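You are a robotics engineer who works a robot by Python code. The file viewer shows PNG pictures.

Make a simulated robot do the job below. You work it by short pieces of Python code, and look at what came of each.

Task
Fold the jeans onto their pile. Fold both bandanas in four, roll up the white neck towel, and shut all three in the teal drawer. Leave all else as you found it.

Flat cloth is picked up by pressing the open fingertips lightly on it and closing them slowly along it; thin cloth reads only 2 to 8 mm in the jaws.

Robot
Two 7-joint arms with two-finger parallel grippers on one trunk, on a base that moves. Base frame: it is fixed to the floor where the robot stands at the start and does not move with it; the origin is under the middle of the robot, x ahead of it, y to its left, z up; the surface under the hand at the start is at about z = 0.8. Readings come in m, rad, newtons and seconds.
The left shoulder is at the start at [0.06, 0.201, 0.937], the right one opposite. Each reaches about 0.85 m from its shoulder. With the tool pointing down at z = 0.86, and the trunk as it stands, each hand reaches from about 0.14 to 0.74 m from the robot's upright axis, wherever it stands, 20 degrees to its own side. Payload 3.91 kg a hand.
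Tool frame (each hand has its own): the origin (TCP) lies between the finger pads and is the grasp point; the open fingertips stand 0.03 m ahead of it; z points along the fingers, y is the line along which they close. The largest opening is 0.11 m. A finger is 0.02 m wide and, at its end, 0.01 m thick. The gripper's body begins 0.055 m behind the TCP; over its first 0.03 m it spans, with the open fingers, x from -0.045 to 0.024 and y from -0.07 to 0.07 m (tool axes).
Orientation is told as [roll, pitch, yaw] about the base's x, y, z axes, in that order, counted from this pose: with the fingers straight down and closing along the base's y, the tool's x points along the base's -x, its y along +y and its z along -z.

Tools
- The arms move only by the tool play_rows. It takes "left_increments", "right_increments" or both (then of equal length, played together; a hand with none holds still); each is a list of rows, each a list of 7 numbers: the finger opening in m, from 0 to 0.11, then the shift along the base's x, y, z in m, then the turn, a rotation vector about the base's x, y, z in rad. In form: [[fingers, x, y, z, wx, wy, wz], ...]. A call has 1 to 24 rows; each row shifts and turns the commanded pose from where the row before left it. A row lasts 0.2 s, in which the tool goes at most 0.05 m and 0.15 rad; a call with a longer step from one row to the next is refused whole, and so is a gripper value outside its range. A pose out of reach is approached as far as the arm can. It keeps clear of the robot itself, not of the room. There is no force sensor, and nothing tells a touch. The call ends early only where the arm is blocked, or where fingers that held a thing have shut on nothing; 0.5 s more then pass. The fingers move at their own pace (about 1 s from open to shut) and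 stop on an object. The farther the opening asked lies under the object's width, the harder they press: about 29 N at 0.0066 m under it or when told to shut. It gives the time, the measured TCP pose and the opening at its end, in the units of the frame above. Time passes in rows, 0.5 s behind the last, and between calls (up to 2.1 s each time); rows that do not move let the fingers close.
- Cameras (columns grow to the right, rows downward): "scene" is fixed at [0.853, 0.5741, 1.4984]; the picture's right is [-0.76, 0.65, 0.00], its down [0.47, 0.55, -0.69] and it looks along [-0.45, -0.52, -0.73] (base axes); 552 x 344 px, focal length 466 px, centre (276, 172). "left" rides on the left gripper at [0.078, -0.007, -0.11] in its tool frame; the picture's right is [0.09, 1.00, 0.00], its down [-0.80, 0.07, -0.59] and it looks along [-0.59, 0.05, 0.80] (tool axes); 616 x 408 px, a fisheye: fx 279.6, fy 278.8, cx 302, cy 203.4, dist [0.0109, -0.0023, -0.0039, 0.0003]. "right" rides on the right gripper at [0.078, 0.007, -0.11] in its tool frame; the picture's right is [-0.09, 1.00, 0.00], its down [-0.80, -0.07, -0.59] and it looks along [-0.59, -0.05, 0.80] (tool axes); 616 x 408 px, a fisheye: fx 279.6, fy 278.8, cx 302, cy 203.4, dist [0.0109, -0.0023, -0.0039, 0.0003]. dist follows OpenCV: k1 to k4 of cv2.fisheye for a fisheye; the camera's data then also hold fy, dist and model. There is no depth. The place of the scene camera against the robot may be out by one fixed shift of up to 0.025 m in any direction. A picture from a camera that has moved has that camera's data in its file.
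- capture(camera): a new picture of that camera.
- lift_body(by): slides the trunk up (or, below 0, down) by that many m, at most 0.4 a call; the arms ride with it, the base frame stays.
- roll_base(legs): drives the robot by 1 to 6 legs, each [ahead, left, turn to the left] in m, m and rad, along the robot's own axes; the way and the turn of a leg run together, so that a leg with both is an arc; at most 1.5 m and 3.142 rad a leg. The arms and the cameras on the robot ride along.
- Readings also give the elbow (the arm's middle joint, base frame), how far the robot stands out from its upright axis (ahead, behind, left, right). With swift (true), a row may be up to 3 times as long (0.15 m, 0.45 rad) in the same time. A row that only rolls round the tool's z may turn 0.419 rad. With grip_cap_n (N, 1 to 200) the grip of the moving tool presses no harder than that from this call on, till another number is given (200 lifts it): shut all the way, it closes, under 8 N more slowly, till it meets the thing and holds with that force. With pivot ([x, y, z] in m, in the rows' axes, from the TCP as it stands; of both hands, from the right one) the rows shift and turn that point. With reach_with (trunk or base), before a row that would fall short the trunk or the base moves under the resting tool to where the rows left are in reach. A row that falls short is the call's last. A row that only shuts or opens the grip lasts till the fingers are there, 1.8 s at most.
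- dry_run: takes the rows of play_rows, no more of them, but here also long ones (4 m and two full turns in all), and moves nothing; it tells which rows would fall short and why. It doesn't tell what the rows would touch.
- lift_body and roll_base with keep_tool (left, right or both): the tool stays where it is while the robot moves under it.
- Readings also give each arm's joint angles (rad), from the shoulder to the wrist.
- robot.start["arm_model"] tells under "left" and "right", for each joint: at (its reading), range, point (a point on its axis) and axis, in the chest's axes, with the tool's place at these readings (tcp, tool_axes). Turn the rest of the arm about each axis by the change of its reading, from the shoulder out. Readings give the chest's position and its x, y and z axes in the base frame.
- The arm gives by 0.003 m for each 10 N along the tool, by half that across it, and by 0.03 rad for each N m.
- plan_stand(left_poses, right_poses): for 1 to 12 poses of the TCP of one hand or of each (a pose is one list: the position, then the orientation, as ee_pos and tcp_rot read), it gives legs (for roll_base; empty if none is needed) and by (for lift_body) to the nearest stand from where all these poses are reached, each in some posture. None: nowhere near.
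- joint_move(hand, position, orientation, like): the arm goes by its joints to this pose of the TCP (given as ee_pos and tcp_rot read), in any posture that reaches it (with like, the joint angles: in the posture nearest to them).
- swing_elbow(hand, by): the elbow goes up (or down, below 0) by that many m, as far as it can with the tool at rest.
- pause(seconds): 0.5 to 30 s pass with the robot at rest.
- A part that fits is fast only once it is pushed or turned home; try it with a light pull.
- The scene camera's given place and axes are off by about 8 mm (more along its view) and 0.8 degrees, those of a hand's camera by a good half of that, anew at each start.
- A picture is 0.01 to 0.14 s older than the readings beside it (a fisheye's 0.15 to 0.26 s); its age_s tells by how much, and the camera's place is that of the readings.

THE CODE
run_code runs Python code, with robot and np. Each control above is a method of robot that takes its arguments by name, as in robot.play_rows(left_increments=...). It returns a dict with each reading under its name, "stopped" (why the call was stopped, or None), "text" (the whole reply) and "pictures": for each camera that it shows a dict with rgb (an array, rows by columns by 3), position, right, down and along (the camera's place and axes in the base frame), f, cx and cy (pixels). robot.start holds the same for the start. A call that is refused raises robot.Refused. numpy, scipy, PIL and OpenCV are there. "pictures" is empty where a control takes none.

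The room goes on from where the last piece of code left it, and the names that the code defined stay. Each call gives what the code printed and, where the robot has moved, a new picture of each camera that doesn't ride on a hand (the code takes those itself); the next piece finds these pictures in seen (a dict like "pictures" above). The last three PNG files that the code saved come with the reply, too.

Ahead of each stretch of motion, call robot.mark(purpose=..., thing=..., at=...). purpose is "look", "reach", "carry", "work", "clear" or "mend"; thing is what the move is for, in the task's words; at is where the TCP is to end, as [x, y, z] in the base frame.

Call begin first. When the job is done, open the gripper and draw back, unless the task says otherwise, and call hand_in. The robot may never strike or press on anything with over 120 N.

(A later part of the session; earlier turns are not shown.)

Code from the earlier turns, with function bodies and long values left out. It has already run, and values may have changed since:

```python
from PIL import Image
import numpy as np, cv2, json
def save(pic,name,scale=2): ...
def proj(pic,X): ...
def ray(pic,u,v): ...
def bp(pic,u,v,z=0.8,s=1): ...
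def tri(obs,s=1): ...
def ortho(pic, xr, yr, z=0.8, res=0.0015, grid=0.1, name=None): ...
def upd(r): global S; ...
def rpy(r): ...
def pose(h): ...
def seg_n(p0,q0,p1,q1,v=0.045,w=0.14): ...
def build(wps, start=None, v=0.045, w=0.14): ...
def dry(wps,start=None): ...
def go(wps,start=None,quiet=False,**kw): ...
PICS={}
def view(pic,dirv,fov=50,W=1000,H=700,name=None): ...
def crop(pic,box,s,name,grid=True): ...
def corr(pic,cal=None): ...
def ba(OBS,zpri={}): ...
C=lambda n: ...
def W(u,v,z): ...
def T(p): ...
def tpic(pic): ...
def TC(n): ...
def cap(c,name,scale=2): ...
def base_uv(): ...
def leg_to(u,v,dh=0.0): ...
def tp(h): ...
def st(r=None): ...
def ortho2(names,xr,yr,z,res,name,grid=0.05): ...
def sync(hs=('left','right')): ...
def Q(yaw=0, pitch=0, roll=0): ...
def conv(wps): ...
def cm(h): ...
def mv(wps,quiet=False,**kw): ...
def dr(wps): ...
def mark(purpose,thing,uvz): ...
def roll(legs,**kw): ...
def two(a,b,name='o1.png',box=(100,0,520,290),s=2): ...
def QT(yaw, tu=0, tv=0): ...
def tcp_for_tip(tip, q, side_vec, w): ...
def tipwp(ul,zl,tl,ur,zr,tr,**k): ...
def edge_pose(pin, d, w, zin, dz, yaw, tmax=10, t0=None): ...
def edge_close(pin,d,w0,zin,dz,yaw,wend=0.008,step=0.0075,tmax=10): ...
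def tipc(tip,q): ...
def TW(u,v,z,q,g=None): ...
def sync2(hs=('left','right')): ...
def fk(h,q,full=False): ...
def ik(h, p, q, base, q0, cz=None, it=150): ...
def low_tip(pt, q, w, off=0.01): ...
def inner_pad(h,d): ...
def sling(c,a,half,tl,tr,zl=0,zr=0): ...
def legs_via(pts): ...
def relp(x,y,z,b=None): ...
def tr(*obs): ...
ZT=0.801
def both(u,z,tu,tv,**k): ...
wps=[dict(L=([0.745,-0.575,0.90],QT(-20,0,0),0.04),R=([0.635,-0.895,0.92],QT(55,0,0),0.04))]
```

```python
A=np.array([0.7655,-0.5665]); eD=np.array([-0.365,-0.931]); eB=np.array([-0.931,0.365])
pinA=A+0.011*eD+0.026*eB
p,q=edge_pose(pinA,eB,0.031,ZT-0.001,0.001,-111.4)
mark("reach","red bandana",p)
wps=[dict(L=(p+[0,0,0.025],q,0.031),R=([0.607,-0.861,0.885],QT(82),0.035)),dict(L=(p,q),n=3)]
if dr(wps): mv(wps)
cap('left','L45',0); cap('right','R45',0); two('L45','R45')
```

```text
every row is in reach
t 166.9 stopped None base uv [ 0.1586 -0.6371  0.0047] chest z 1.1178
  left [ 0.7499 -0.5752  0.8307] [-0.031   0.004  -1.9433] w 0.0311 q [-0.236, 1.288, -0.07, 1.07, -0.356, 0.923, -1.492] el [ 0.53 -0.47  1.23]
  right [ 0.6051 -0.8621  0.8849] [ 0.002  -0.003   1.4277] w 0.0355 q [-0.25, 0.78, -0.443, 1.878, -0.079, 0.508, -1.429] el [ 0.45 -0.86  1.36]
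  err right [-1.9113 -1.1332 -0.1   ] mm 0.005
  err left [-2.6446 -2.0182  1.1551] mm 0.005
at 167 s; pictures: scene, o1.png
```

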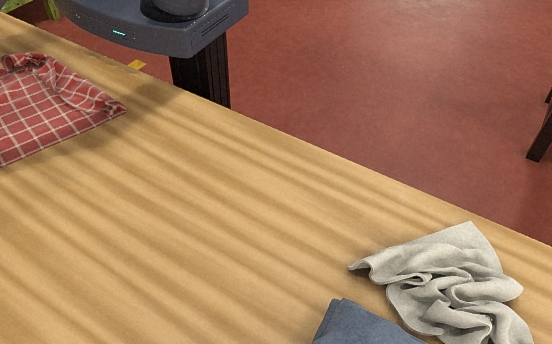

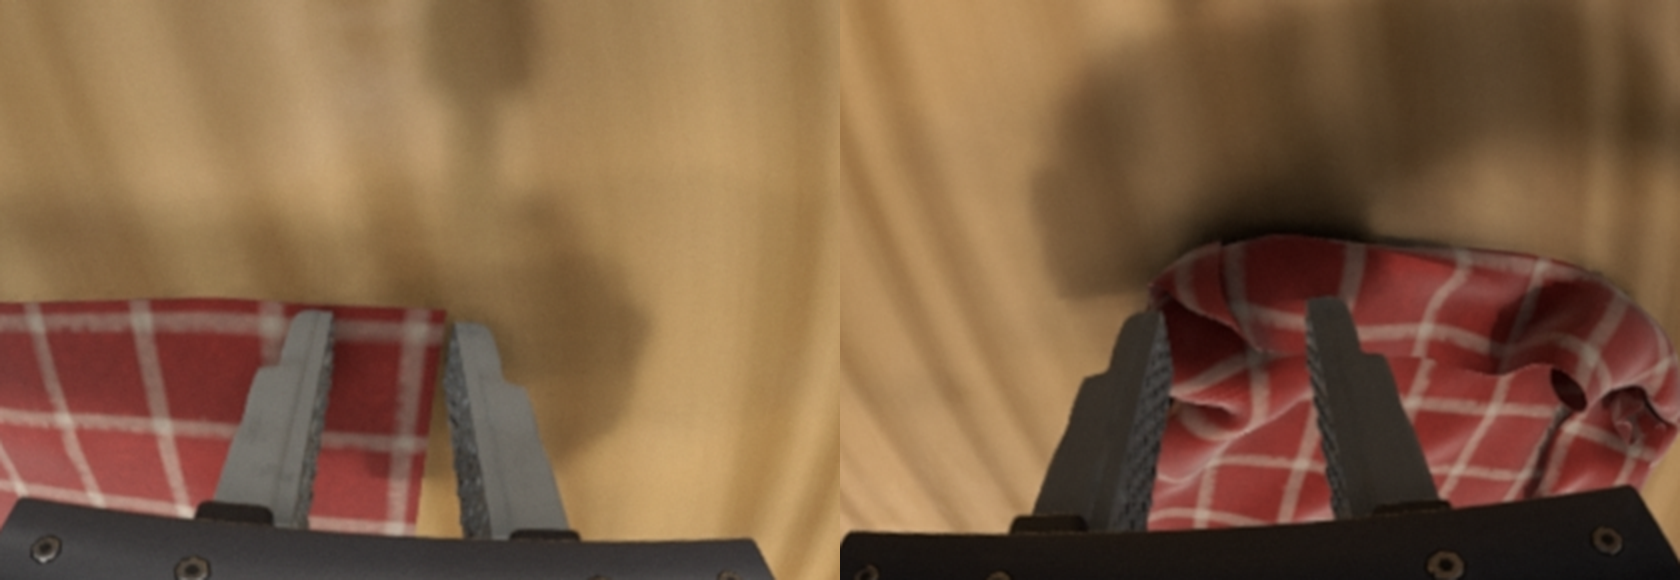

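```python
crop(PICS['R45'],(240,100,380,230),8,'o1.png')
p_=tp('right')[0]
for z in(0.835,0.825,0.818,0.80):
    print(z,[np.round(proj(TC('R45'),np.array([p_[0]+du,p_[1]+dv,z]))[:2],0) for du in(0.0175,-0.0175) for dv in(-0.01,0.01)])
```

```text
0.835 [array([266., 144.]), array([275., 172.]), array([324., 131.]), array([330., 160.])]
0.825 [array([268., 137.]), array([276., 164.]), array([323., 125.]), array([329., 153.])]
0.818 [array([269., 133.]), array([277., 159.]), array([322., 121.]), array([328., 149.])]
0.8 [array([271., 123.]), array([279., 148.]), array([320., 112.]), array([326., 138.])]
at 167 s; pictures: o1.png
```

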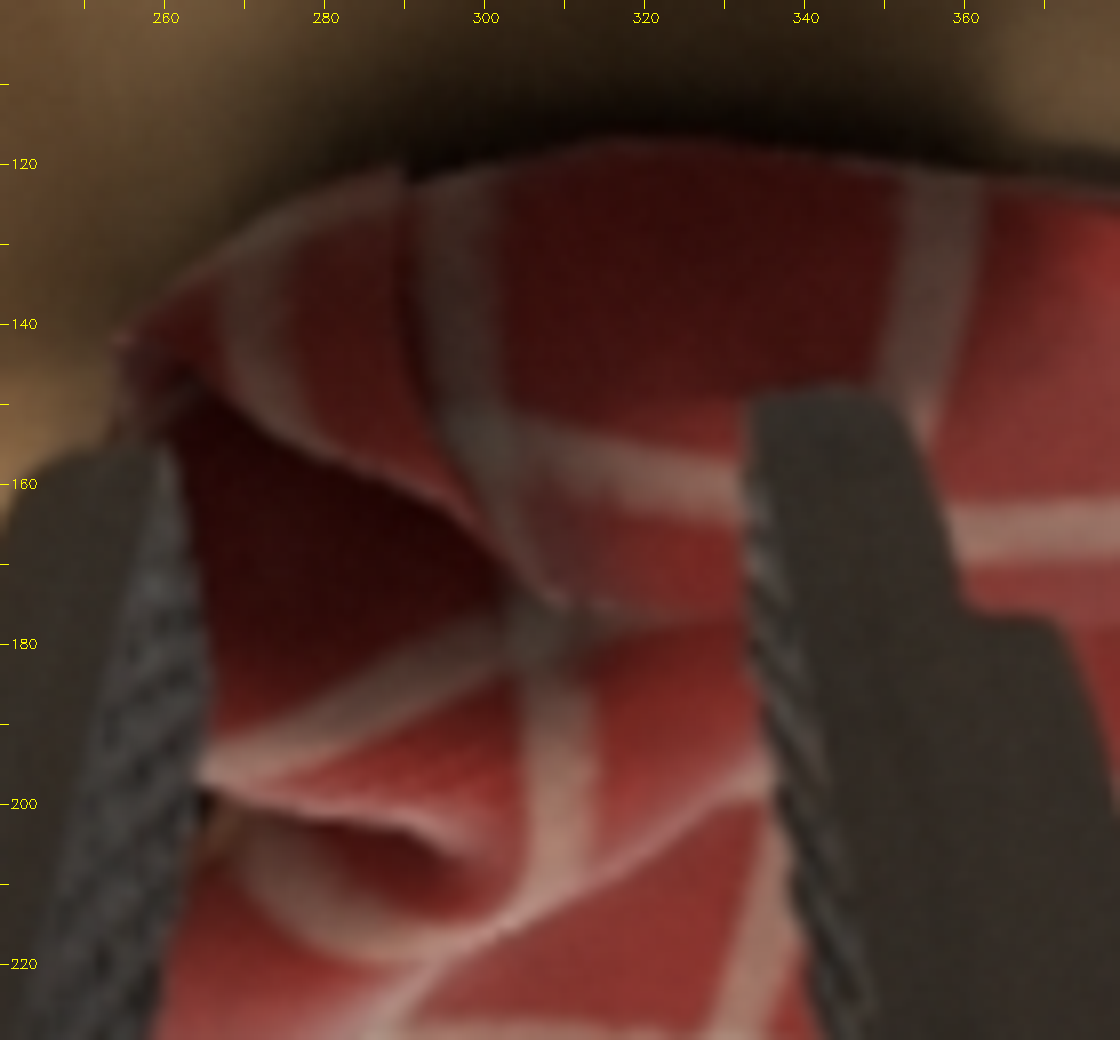

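```python
print(tr(('R45',255,142),('R44',322.5,148)), tr(('R45',255,142),('R43',258,164)))
print(tr(('R45',277,152),('R44',340,147)), tr(('R45',290,121),('R44',343,122)), tr(('R45',298,155),('R44',361,142),('R43',264,153)))
```

```text
(array([ 0.6301, -0.8726,  0.8298]), array([0.0002, 0.0002])) (array([ 0.6315, -0.8684,  0.8136]), array([0.0032, 0.0032]))
(array([ 0.6276, -0.8432,  0.7849]), array([0.0008, 0.0008])) (array([ 0.6026, -0.8906,  0.8587]), array([0.0002, 0.0002])) (array([ 0.6057, -0.8555,  0.8245]), array([0.0015, 0.0007, 0.001 ]))
at 167 s; pictures: none, as the robot has not moved
```

```python
sync2(['right'])
cl=edge_close(pinA,eB,0.031,ZT-0.0007,0.001,-111.4,wend=0.004,step=0.0055,tmax=5)
pD=np.array([0.622,-0.866,0.838])
mark("work","red bandana",pD)
mv([dict(R=(pD+[0,0,0.03],QT(88))),dict(R=(pD,),n=3)],quiet=True)
n=len(cl)
mv([dict(L=c,R=(pD,None,0.035*(1-(i+1)/n))) for i,c in enumerate(cl)]+[dict(L=cl[-1],n=2),dict(L=(cl[-1][0]+[-0.01,0,0.06],QT(-111)),R=(pD+[0,0,0.06],),n=3)])
cap('left','L46',0); cap('right','R46',0); two('L46','R46')
```

```text
t 171.8 stopped None base uv [ 0.1586 -0.6371  0.0047] chest z 1.1178
  left [ 0.7294 -0.5711  0.8903] [-0.002   0.002  -1.9383] w 0.0019 q [-0.29, 1.103, -0.093, 1.253, -0.332, 0.901, -1.475] el [ 0.51 -0.46  1.29]
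  right [ 0.6223 -0.8657  0.897 ] [-0.007   0.004   1.5387] w 0.0027 q [-0.225, 0.764, -0.41, 1.82, -0.136, 0.567, -1.496] el [ 0.45 -0.87  1.36]
  err right [ 0.265  0.321 -1.   ] mm 0.009
  err left [-2.1711 -2.1631  0.2885] mm 0.003
at 172 s; pictures: scene, o1.png
```

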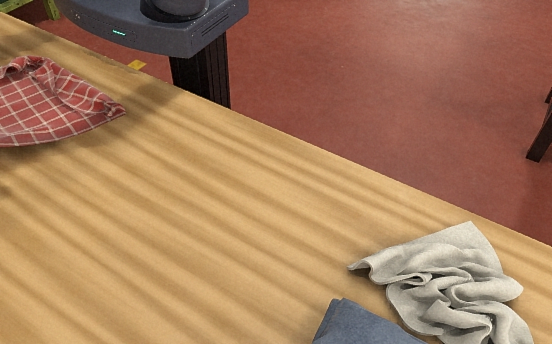

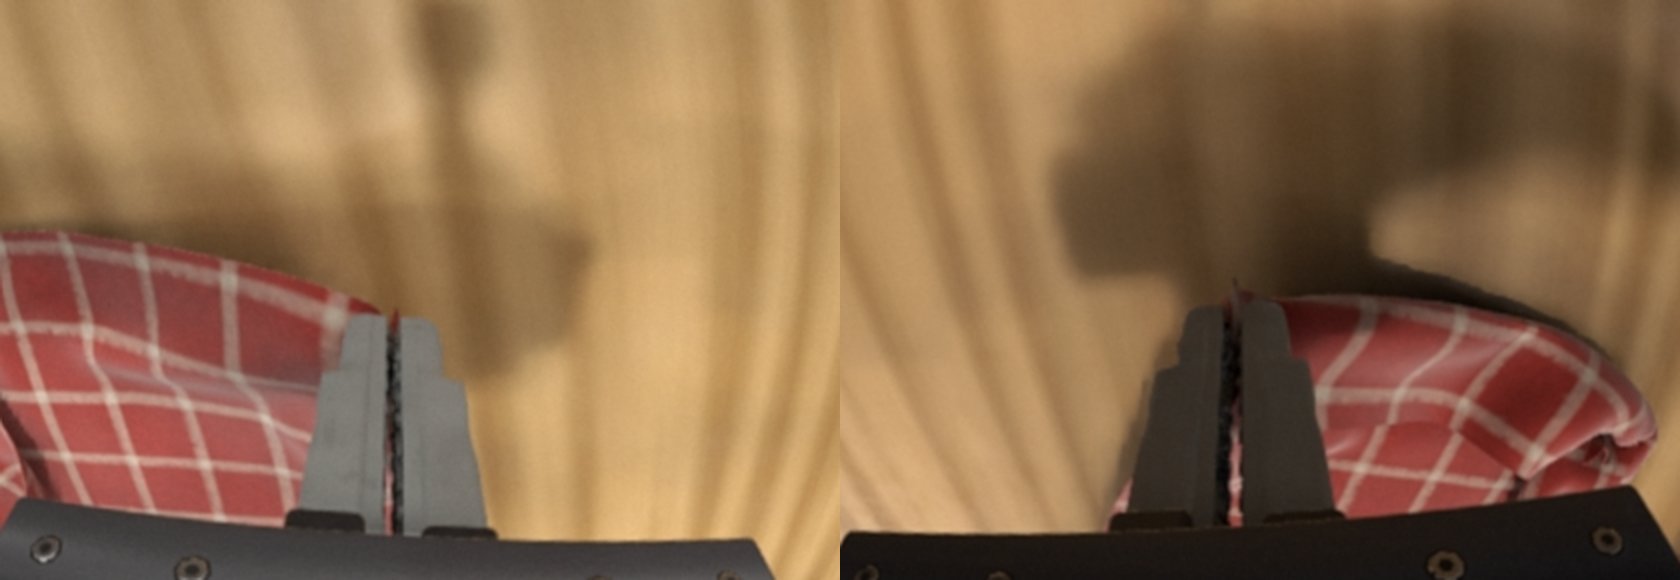

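```python
vc=-0.64
def hang(u,z,half,tu,tv=0,du=0,**k): return dict(L=TW(u+du,vc+half,z,QT(-90,tu,-tv)),R=TW(u-du,vc-half,z,QT(90,tu,tv)),**k)
wps=[dict(L=TW(0.70,-0.53,1.0,QT(-100,5)),R=TW(0.63,-0.85,1.0,QT(88,5))),hang(0.68,1.14,0.168,15),hang(0.72,1.26,0.172,25)]
if dr(wps):
    mark("work","red bandana",wps[-1]['R'][0]); mv(wps)
cap('left','L47',2); cap('right','R47',2)
```

```text
every row is in reach
t 175.1 stopped None base uv [ 0.1586 -0.6371  0.0047] chest z 1.1179
  left [ 0.7049 -0.4709  1.2874] [ 0.438   0.002  -1.5703] w 0.0021 q [-0.482, 0.351, -0.15, 1.213, -0.419, 1.279, -1.244] el [ 0.32 -0.37  1.43]
  right [ 0.7072 -0.8122  1.2867] [-0.433   0.002   1.5747] w 0.0029 q [-0.648, 0.361, -0.445, 1.21, -0.283, 1.255, -1.353] el [ 0.32 -0.88  1.44]
  err right [-0.0886 -0.1843 -0.4892] mm 0.005
  err left [-2.4308 -2.8836  0.2108] mm 0.003
at 176 s; pictures: scene, L47.png, R47.png
```

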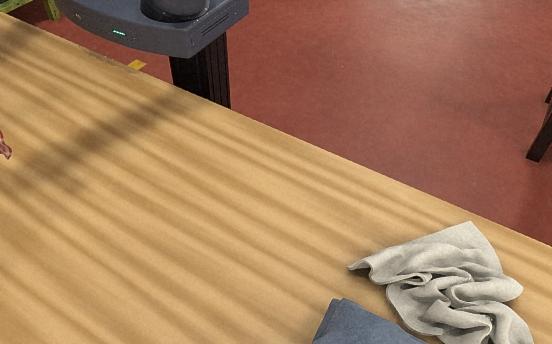

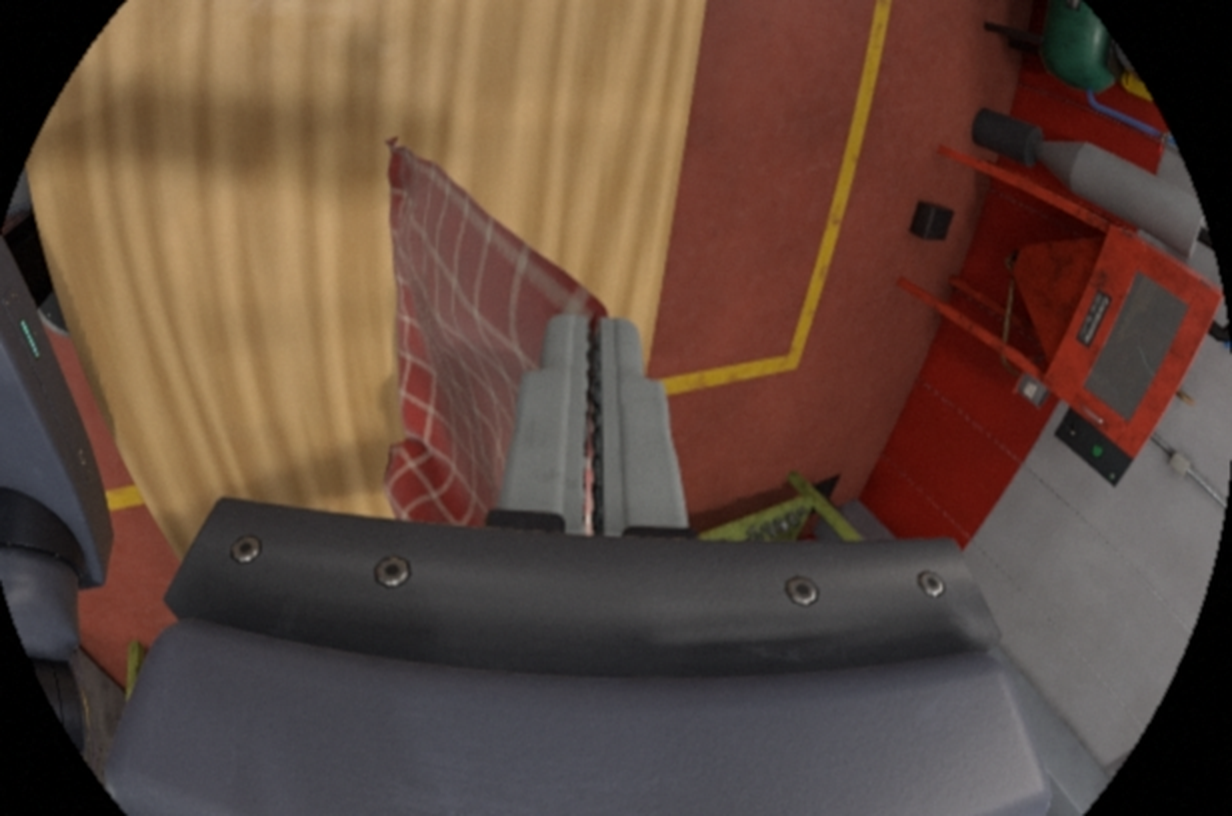

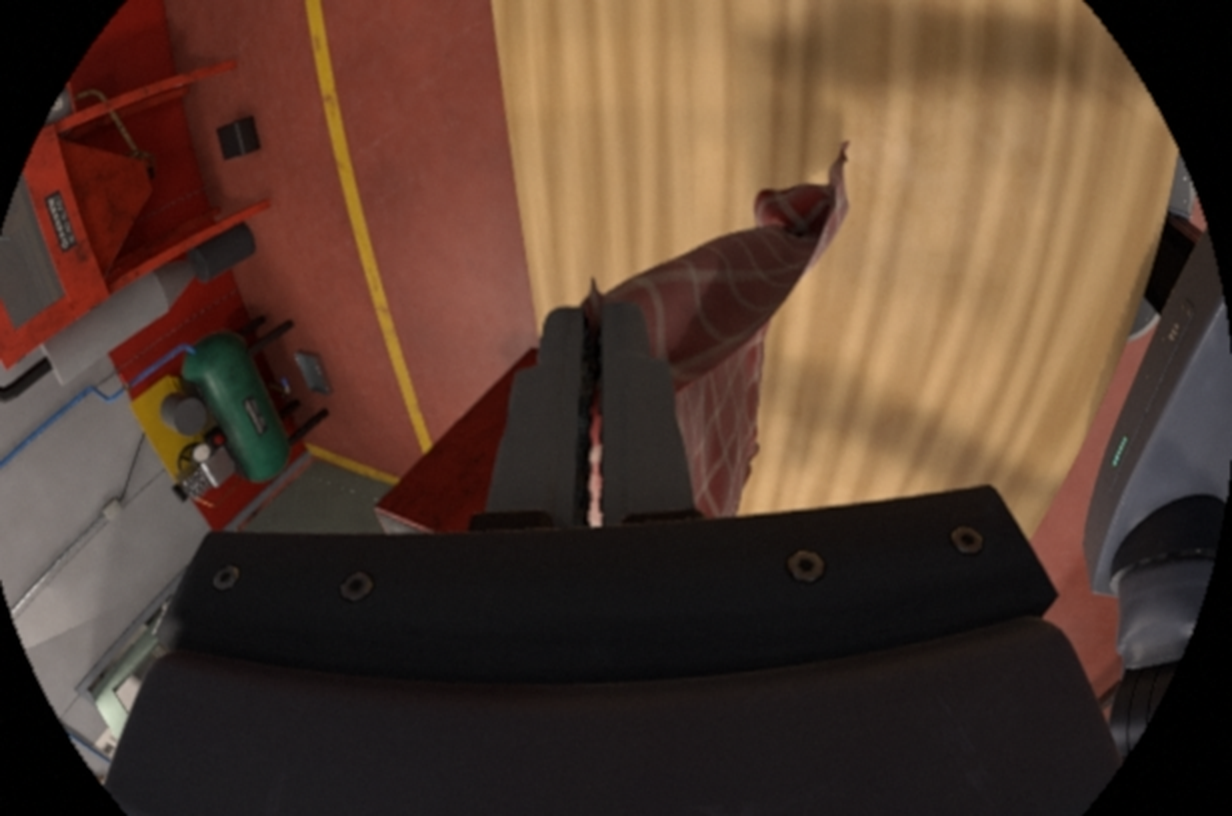

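```python
sync2()
wps=[hang(0.80,1.25,0.186,33,v=0.025)]
if dr(wps):
    mark("work","red bandana",wps[-1]['R'][0]); mv(wps)
cap('left','L48',0); cap('right','R48',0); two('L48','R48',box=(120,30,520,290),s=2.2)
```

```text
every row is in reach
t 178.4 stopped None base uv [ 0.1586 -0.6371  0.0047] chest z 1.1176
  left [ 0.7846 -0.457   1.2737] [ 0.576  -0.005  -1.5753] w 0.0021 q [-0.407, 0.494, -0.202, 1.073, -0.365, 1.094, -1.342] el [ 0.37 -0.39  1.42]
  right [ 0.7844 -0.8223  1.2736] [-0.579  -0.009   1.5787] w 0.0027 q [-0.511, 0.494, -0.419, 1.087, -0.222, 1.065, -1.429] el [ 0.36 -0.86  1.42]
  err right [ 0.752   3.7111 -1.5601] mm 0.012
  err left [ 0.9004 -3.0048 -1.4601] mm 0.007
at 179 s; pictures: scene, o1.png
```

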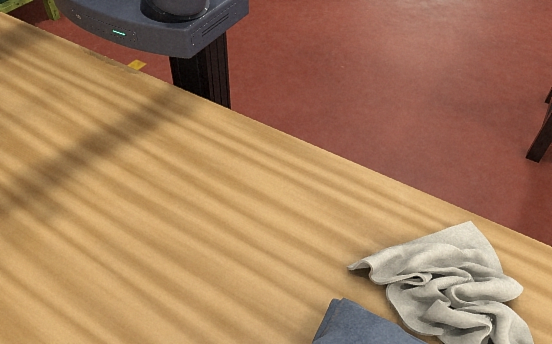

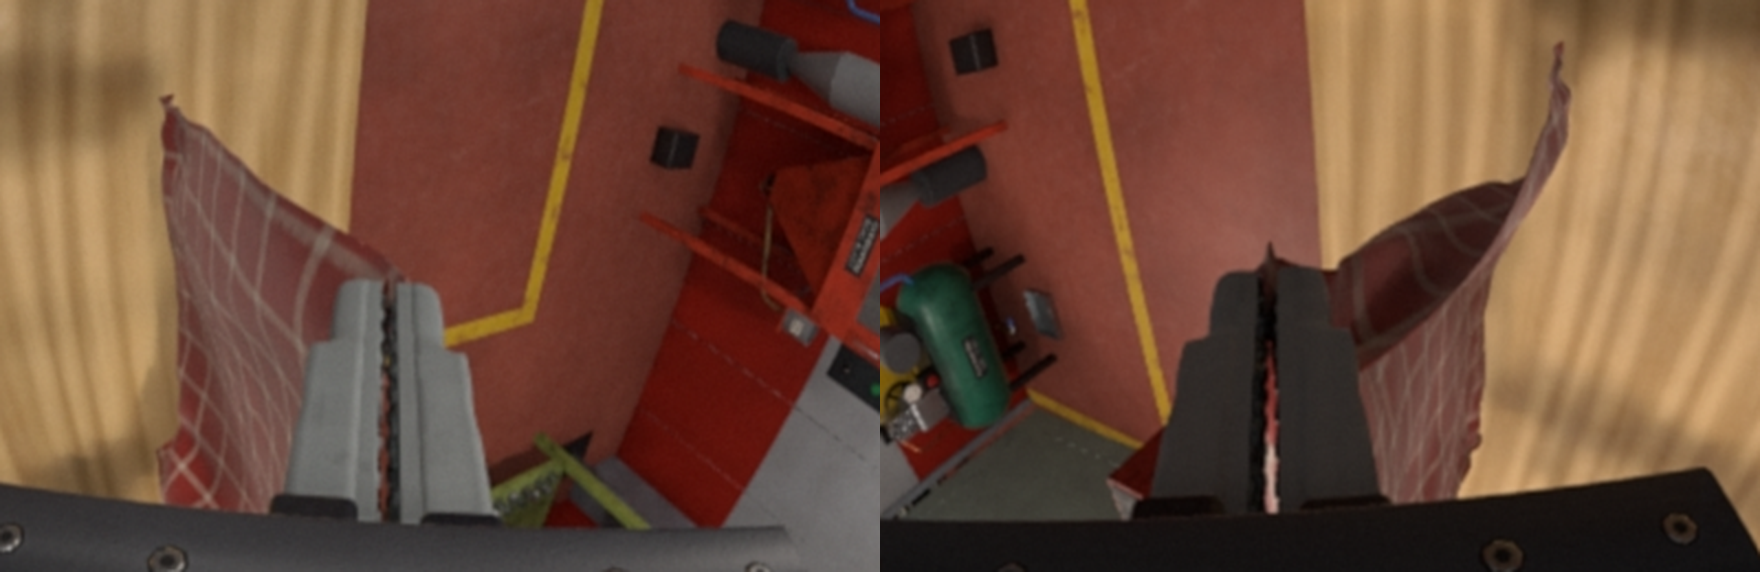

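```python
H=0.179
wps=[hang(0.88,1.235,H,43,v=0.035),hang(0.86,1.195,H,40,v=0.025),hang(0.70,1.05,H,28,v=0.035),hang(0.58,0.95,H,15,v=0.035),hang(0.51,0.90,H,8,v=0.03)]
if dr(wps):
    mark("work","red bandana",wps[-1]['R'][0]); mv(wps)
cap('left','L49',2); cap('right','R49',2)
ortho2(['L49','R49'],[(0.4,0.95)]*2,[(-0.92,-0.38)]*2,0.803,0.00065,'o1.png')
```

```text
every row is in reach
t 185.1 stopped None base uv [ 0.1586 -0.6371  0.0047] chest z 1.1179
  left [ 0.5055 -0.4609  0.9287] [ 0.136  -0.005  -1.5663] w 0.0019 q [-0.487, 0.522, -0.426, 2.325, -0.578, 0.276, -0.918] el [ 0.37 -0.41  1.42]
  right [ 0.5047 -0.8186  0.9285] [-0.147  -0.003   1.5747] w 0.0027 q [-0.579, 0.538, -0.574, 2.342, -0.34, 0.223, -1.18] el [ 0.36 -0.85  1.42]
  err right [-1.1588  0.3844 -1.208 ] mm 0.009
  err left [-0.3087  0.1367 -1.008 ] mm 0.008
at 185 s; pictures: scene, L49.png, R49.png, o1.png
```

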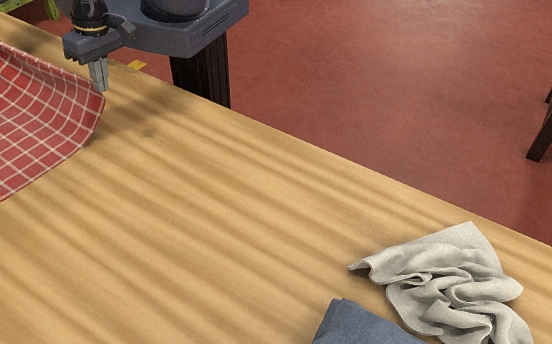

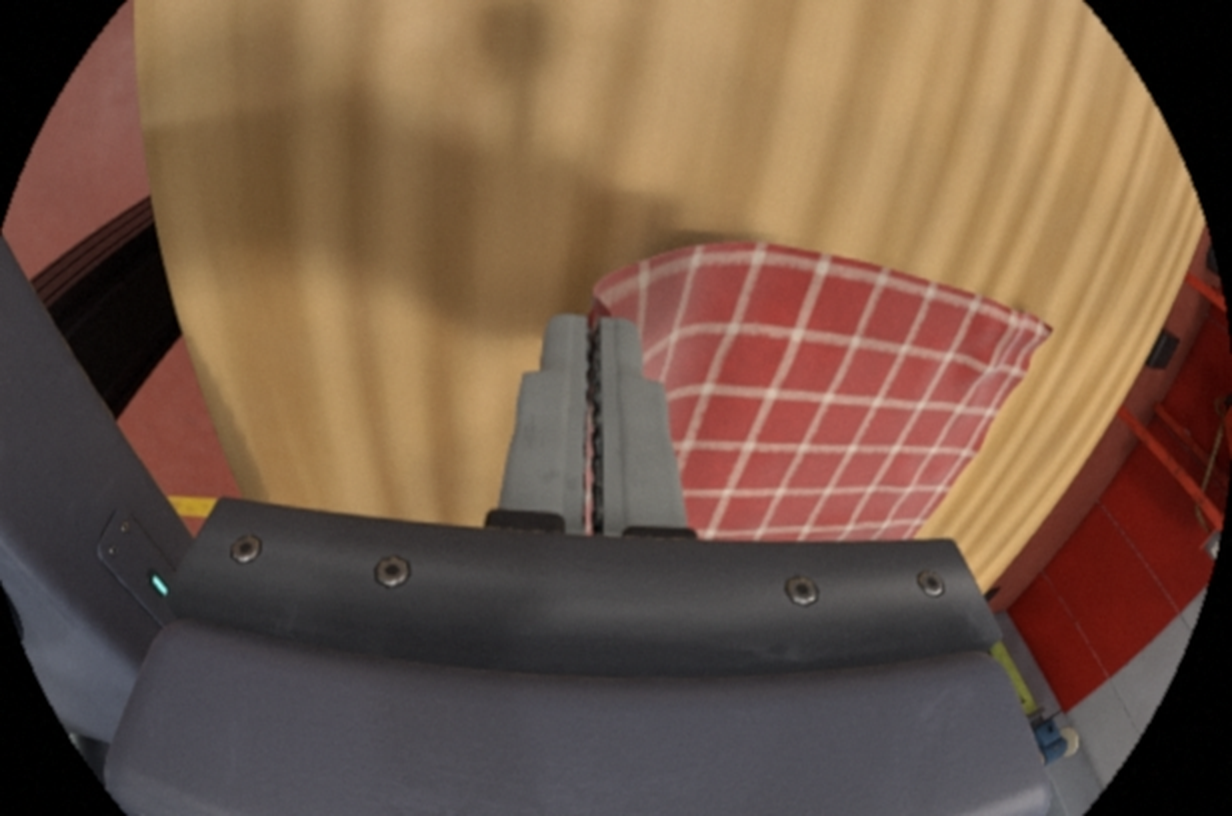

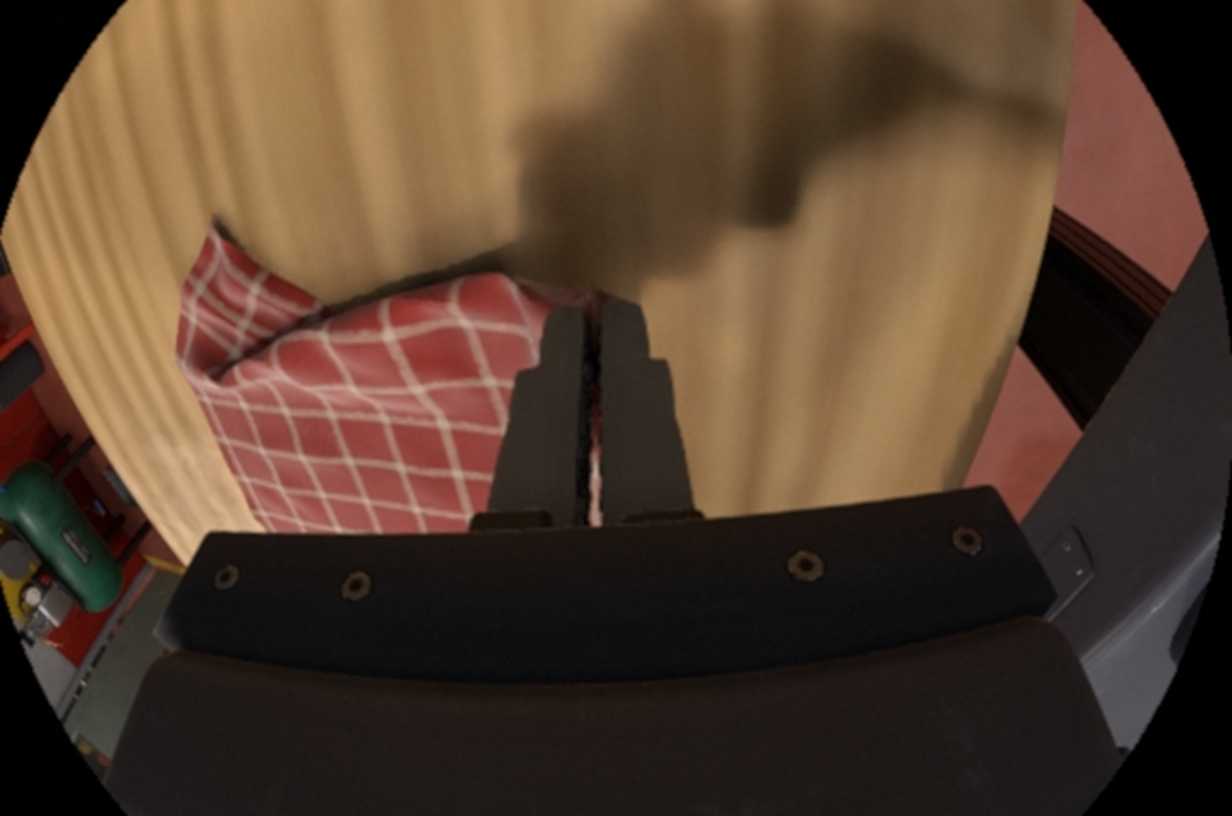

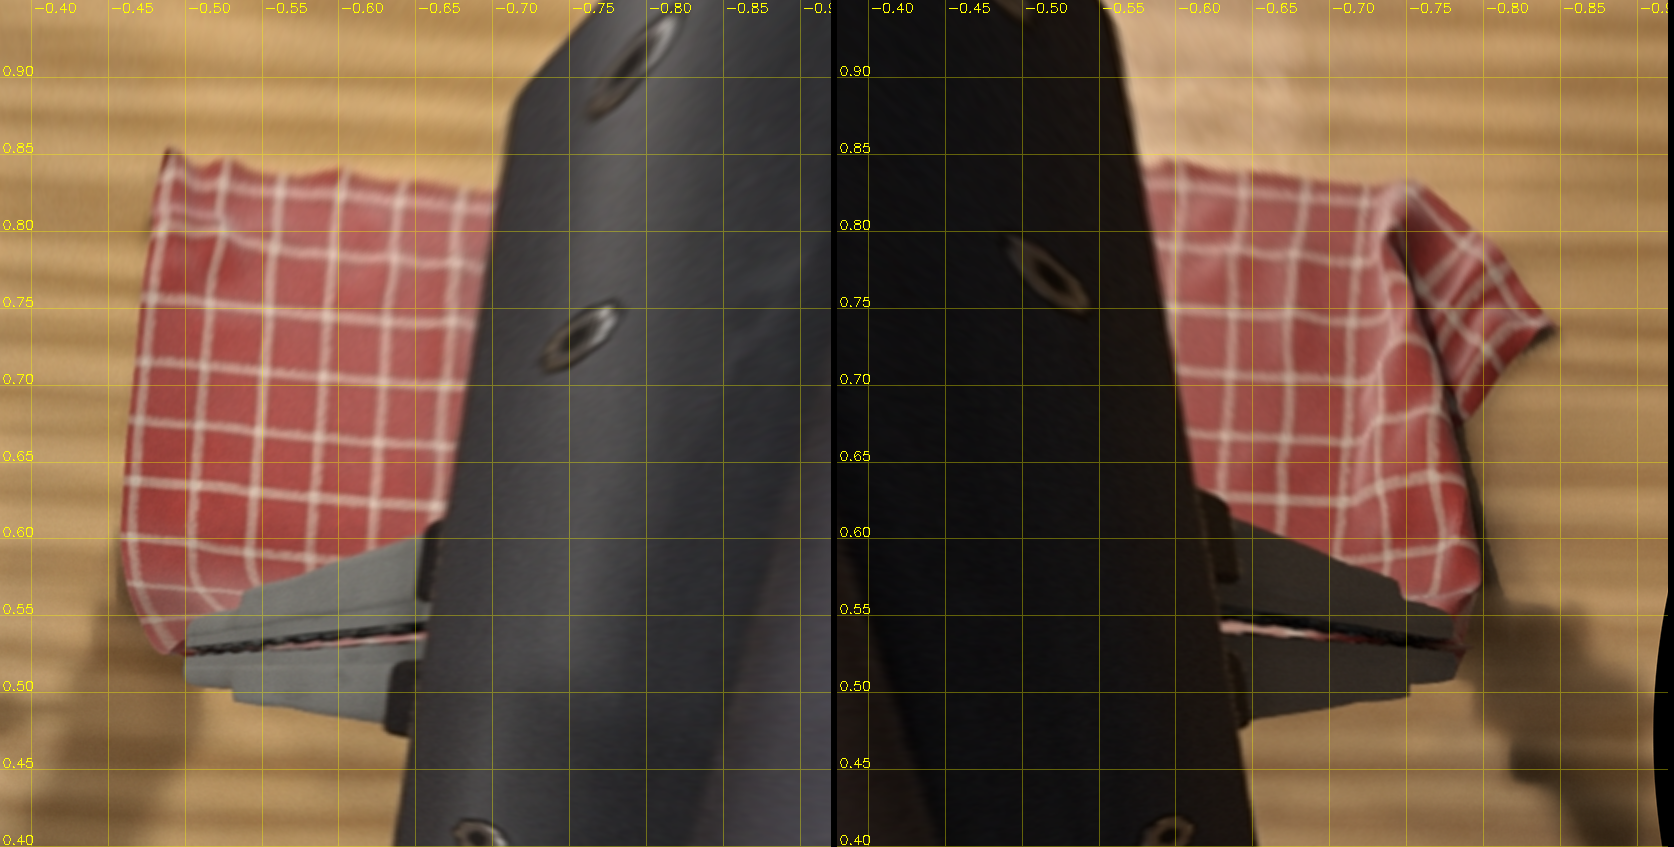

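```python
mark("clear","red bandana",[0.47,-0.82,0.88])
wps=[hang(0.475,0.85,H,5,v=0.035),dict(L=(None,None,0.035),R=(None,None,0.035),n=2),hang(0.475,0.93,H+0.01,5)]
mv(wps,quiet=True)
mark("reach","red bandana",[0.745,-0.835,0.90])
wps=[dict(L=([0.82,-0.49,0.92],QT(-97),0.031),R=([0.745,-0.84,0.92],QT(45),0.031))]
if dr(wps): mv(wps)
cap('left','L50',0); cap('right','R50',0); two('L50','R50')
ims=[ortho(TC('L50'),(0.74,0.90),(-0.60,-0.44),z=0.803,res=0.00022,grid=0.02),ortho(TC('R50'),(0.67,0.83),(-0.89,-0.73),z=0.803,res=0.00022,grid=0.02)]
Image.fromarray(np.hstack([i[:720] for i in ims])).save('o2.png')
```

```text
every row is in reach
t 190.8 stopped None base uv [ 0.1586 -0.6371  0.0047] chest z 1.1173
  left [ 0.8213 -0.4896  0.9188] [-0.004   0.     -1.6903] w 0.0309 q [-0.129, 1.223, -0.096, 0.768, -0.279, 1.199, -1.492] el [ 0.53 -0.43  1.24]
  right [ 0.7463 -0.8412  0.9181] [-0.009  -0.      0.7877] w 0.0307 q [-0.295, 1.014, -0.539, 1.279, 0.12, 0.911, -0.867] el [ 0.49 -0.82  1.31]
  err right [ 1.2579 -1.1632 -1.9   ] mm 0.009
  err left [ 1.2816  0.3654 -1.2   ] mm 0.005
at 191 s; pictures: scene, o1.png, o2.png
```

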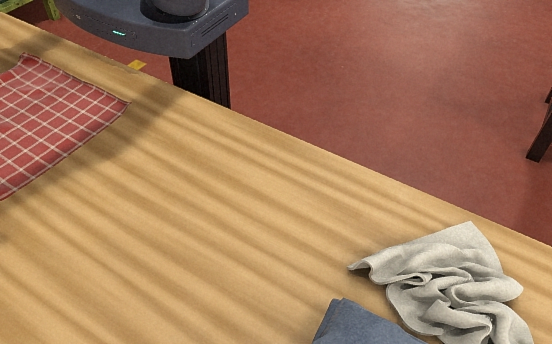

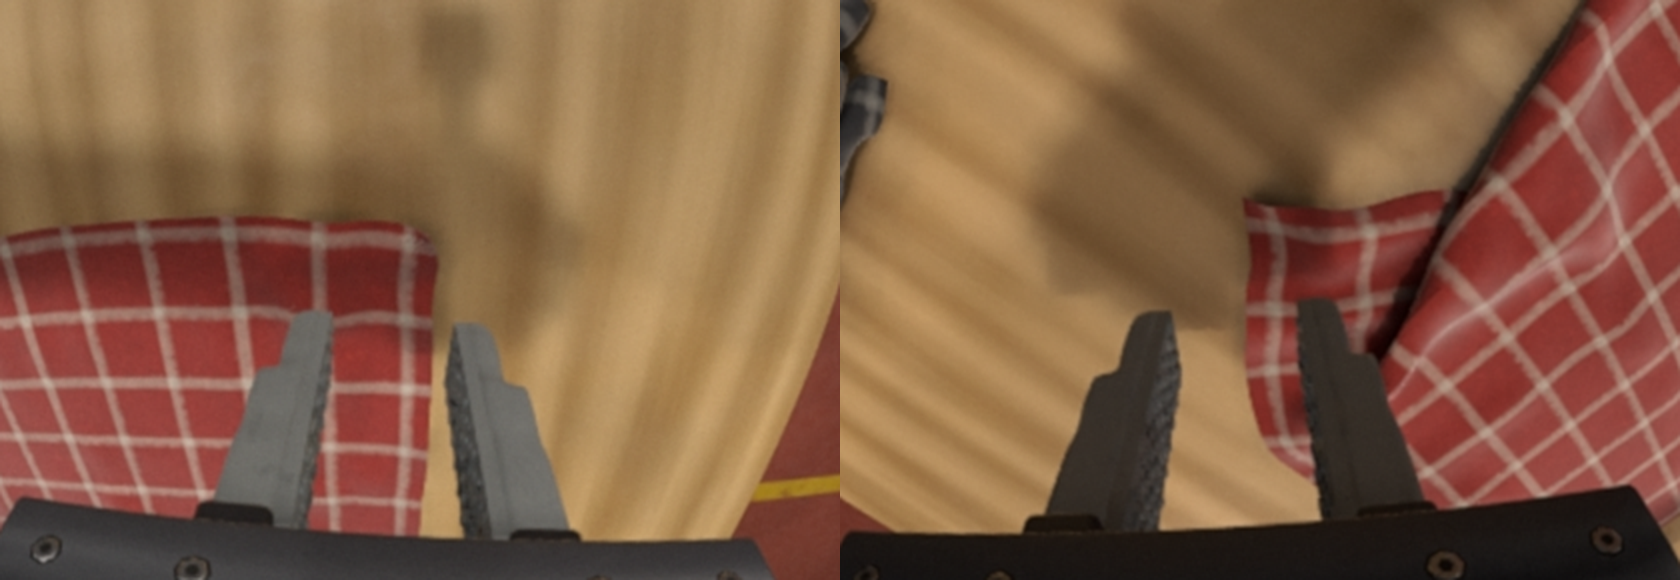

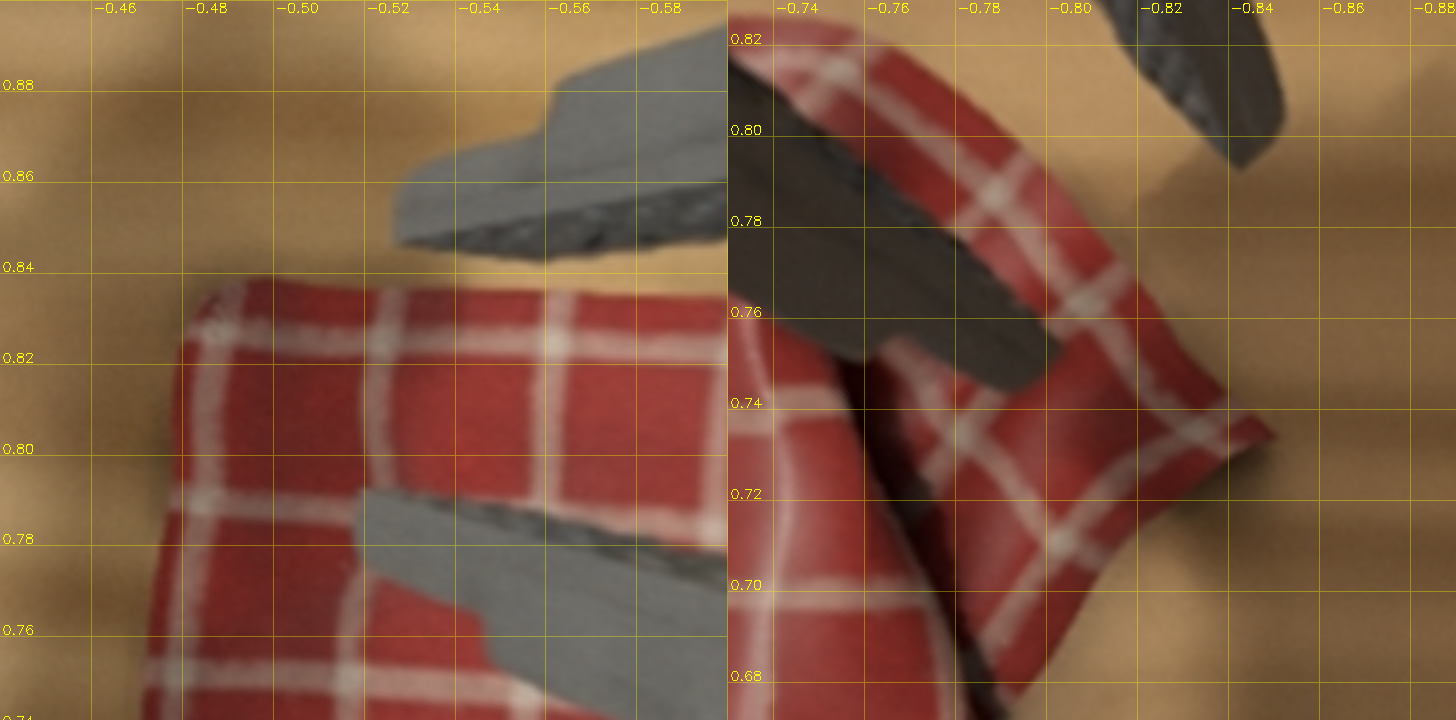

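```python
def unit(v): v=np.array(v,float); return v/np.linalg.norm(v)
def pinch2(spec,thing,w0=0.031,zin=ZT-0.001,dz=0.001,lift=None,step=0.0055,tmax=5,wend=0.004,close=True):
    # spec: {'L':(pin,d,yaw),...}
    P0={k:edge_pose(pin,unit(d),w0,zin,dz,yaw,tmax) for k,(pin,d,yaw) in spec.items()}
    CL={k:edge_close(pin,unit(d),w0,zin+0.0003,dz,yaw,wend=wend,step=step,tmax=tmax) for k,(pin,d,yaw) in spec.items()}
    k0=list(spec)[0]
    w1=[{k:(p+[0,0,0.022],q,w0) for k,(p,q) in P0.items()},dict({k:(p,q) for k,(p,q) in P0.items()},n=3)]
    w2=[{k:CL[k][i] for k in spec} for i in range(len(CL[k0]))]+[dict({k:CL[k][-1] for k in spec},n=2)]
    if lift is not None: w2.append(dict({k:(CL[k][-1][0]+lift,QT(spec[k][2])) for k in spec},n=3))
    if not dr(w1+w2[-1:]): return
    mark("reach",thing,P0[k0][0]); mv(w1)
    if close:
        mark("work",thing,CL[k0][-1][0]); mv(w2)
    return w2
sync2()
pinch2({'L':((0.8115,-0.489),(-0.995,0.09),-95),'R':((0.7243,-0.822),(-0.69,0.72),44)},"red bandana",lift=[-0.01,0,0.06])
cap('left','L51',0); cap('right','R51',0); two('L51','R51')
```

```text
every row is in reach
t 192.3 stopped None base uv [ 0.1586 -0.6371  0.0047] chest z 1.1175
  left [ 0.828  -0.4908  0.8306] [-0.026  -0.003  -1.6593] w 0.0311 q [-0.073, 1.435, -0.096, 0.611, -0.276, 1.157, -1.484] el [ 0.55 -0.44  1.17]
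  right [ 0.7358 -0.8336  0.831 ] [0.03   0.003  0.7667] w 0.0307 q [-0.209, 1.169, -0.478, 1.265, 0.15, 0.782, -0.864] el [ 0.52 -0.82  1.26]
  err right [0.1921 0.1747 1.4551] mm 0.004
  err left [ 0.1889 -0.3331  1.0551] mm 0.004
t 195.6 stopped None base uv [ 0.1586 -0.6371  0.0047] chest z 1.1184
  left [ 0.8058 -0.4895  0.8896] [-0.002  -0.005  -1.6593] w 0.0021 q [-0.117, 1.218, -0.098, 0.883, -0.284, 1.087, -1.442] el [ 0.53 -0.43  1.24]
  right [ 0.7175 -0.8246  0.8897] [0.002  0.005  0.7667] w 0.0017 q [-0.328, 1.026, -0.534, 1.407, 0.138, 0.796, -0.833] el [ 0.49 -0.81  1.31]
  err right [-0.0133  0.7573 -0.3115] mm 0.006
  err left [-0.302  -0.1078 -0.4115] mm 0.006
at 196 s; pictures: scene, o1.png
```

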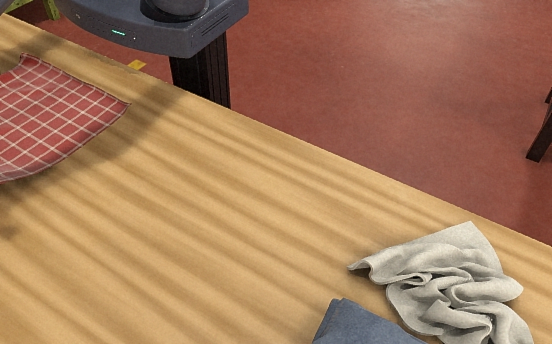

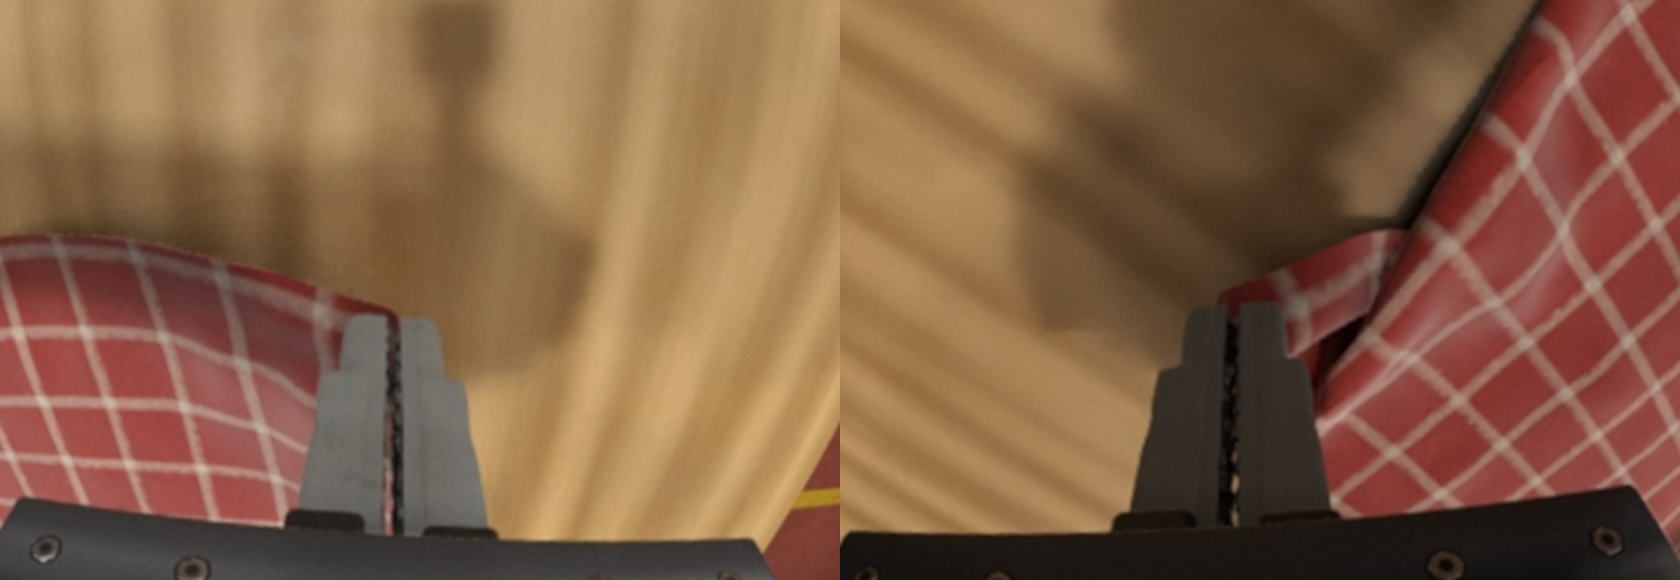

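```python
H=0.191
wps=[dict(L=TW(0.77,-0.465,0.98,QT(-92,8)),R=TW(0.74,-0.835,0.98,QT(75,8))),hang(0.76,1.13,H-0.002,22),hang(0.82,1.25,H,36)]
if dr(wps):
    mark("work","red bandana",wps[-1]['R'][0]); mv(wps)
cap('left','L52',0); cap('right','R52',0); two('L52','R52',box=(120,30,520,290),s=2.2)
```

```text
every row is in reach
t 199.7 stopped None base uv [ 0.1586 -0.6371  0.0047] chest z 1.1171
  left [ 0.8023 -0.4487  1.2734] [ 0.625  -0.003  -1.5733] w 0.0021 q [-0.33, 0.513, -0.113, 1.047, -0.422, 1.049, -1.332] el [ 0.38 -0.38  1.41]
  right [ 0.8024 -0.8303  1.2731] [-0.623   0.      1.5677] w 0.0017 q [-0.48, 0.525, -0.417, 1.052, -0.218, 1.021, -1.442] el [ 0.37 -0.86  1.42]
  err right [ 0.0109  0.6688 -1.1705] mm 0.006
  err left [-0.0645  0.304  -0.8705] mm 0.005
at 200 s; pictures: scene, o1.png
```

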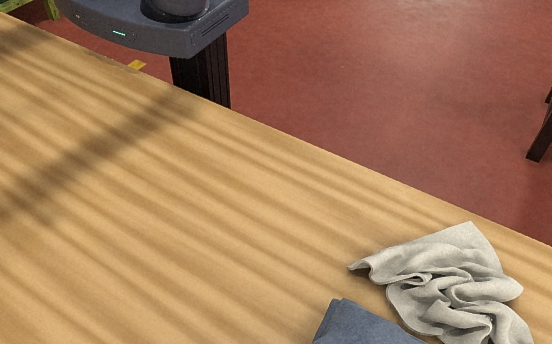

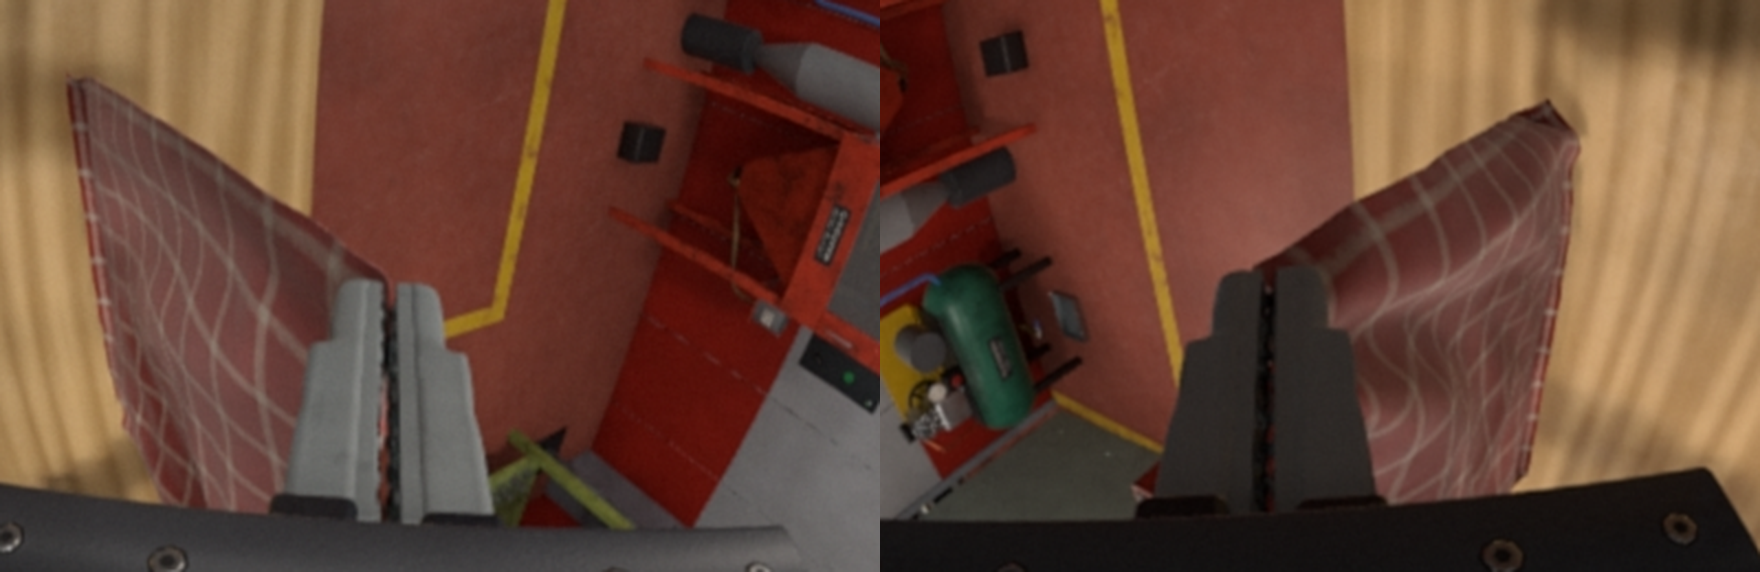

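```python
wps=[hang(0.895,1.205,H,43,v=0.035),hang(0.835,1.168,H,38,v=0.025),hang(0.69,1.045,H,27,v=0.035),hang(0.57,0.955,H,15,v=0.035),hang(0.50,0.91,H,8,v=0.03)]
if dr(wps):
    mark("work","red bandana",wps[-1]['R'][0]); mv(wps)
cap('left','L53',0); cap('right','R53',0); two('L53','R53',box=(0,50,616,290),s=1.5,name='o2.png')
ortho2(['L53','R53'],[(0.4,0.95)]*2,[(-0.92,-0.38)]*2,0.803,0.00065,'o1.png')
```

```text
every row is in reach
t 207.3 stopped None base uv [ 0.1586 -0.6371  0.0047] chest z 1.1178
  left [ 0.496 -0.45   0.938] [ 0.143  -0.002  -1.5723] w 0.0021 q [-0.456, 0.452, -0.41, 2.361, -0.654, 0.302, -0.887] el [ 0.35 -0.39  1.43]
  right [ 0.4955 -0.8308  0.938 ] [-0.136   0.005   1.5677] w 0.0017 q [-0.588, 0.478, -0.607, 2.365, -0.365, 0.265, -1.19] el [ 0.35 -0.86  1.43]
  err right [-0.2958  0.1838 -1.708 ] mm 0.007
  err left [ 0.1918 -1.0075 -1.708 ] mm 0.004
at 207 s; pictures: scene, o2.png, o1.png
```

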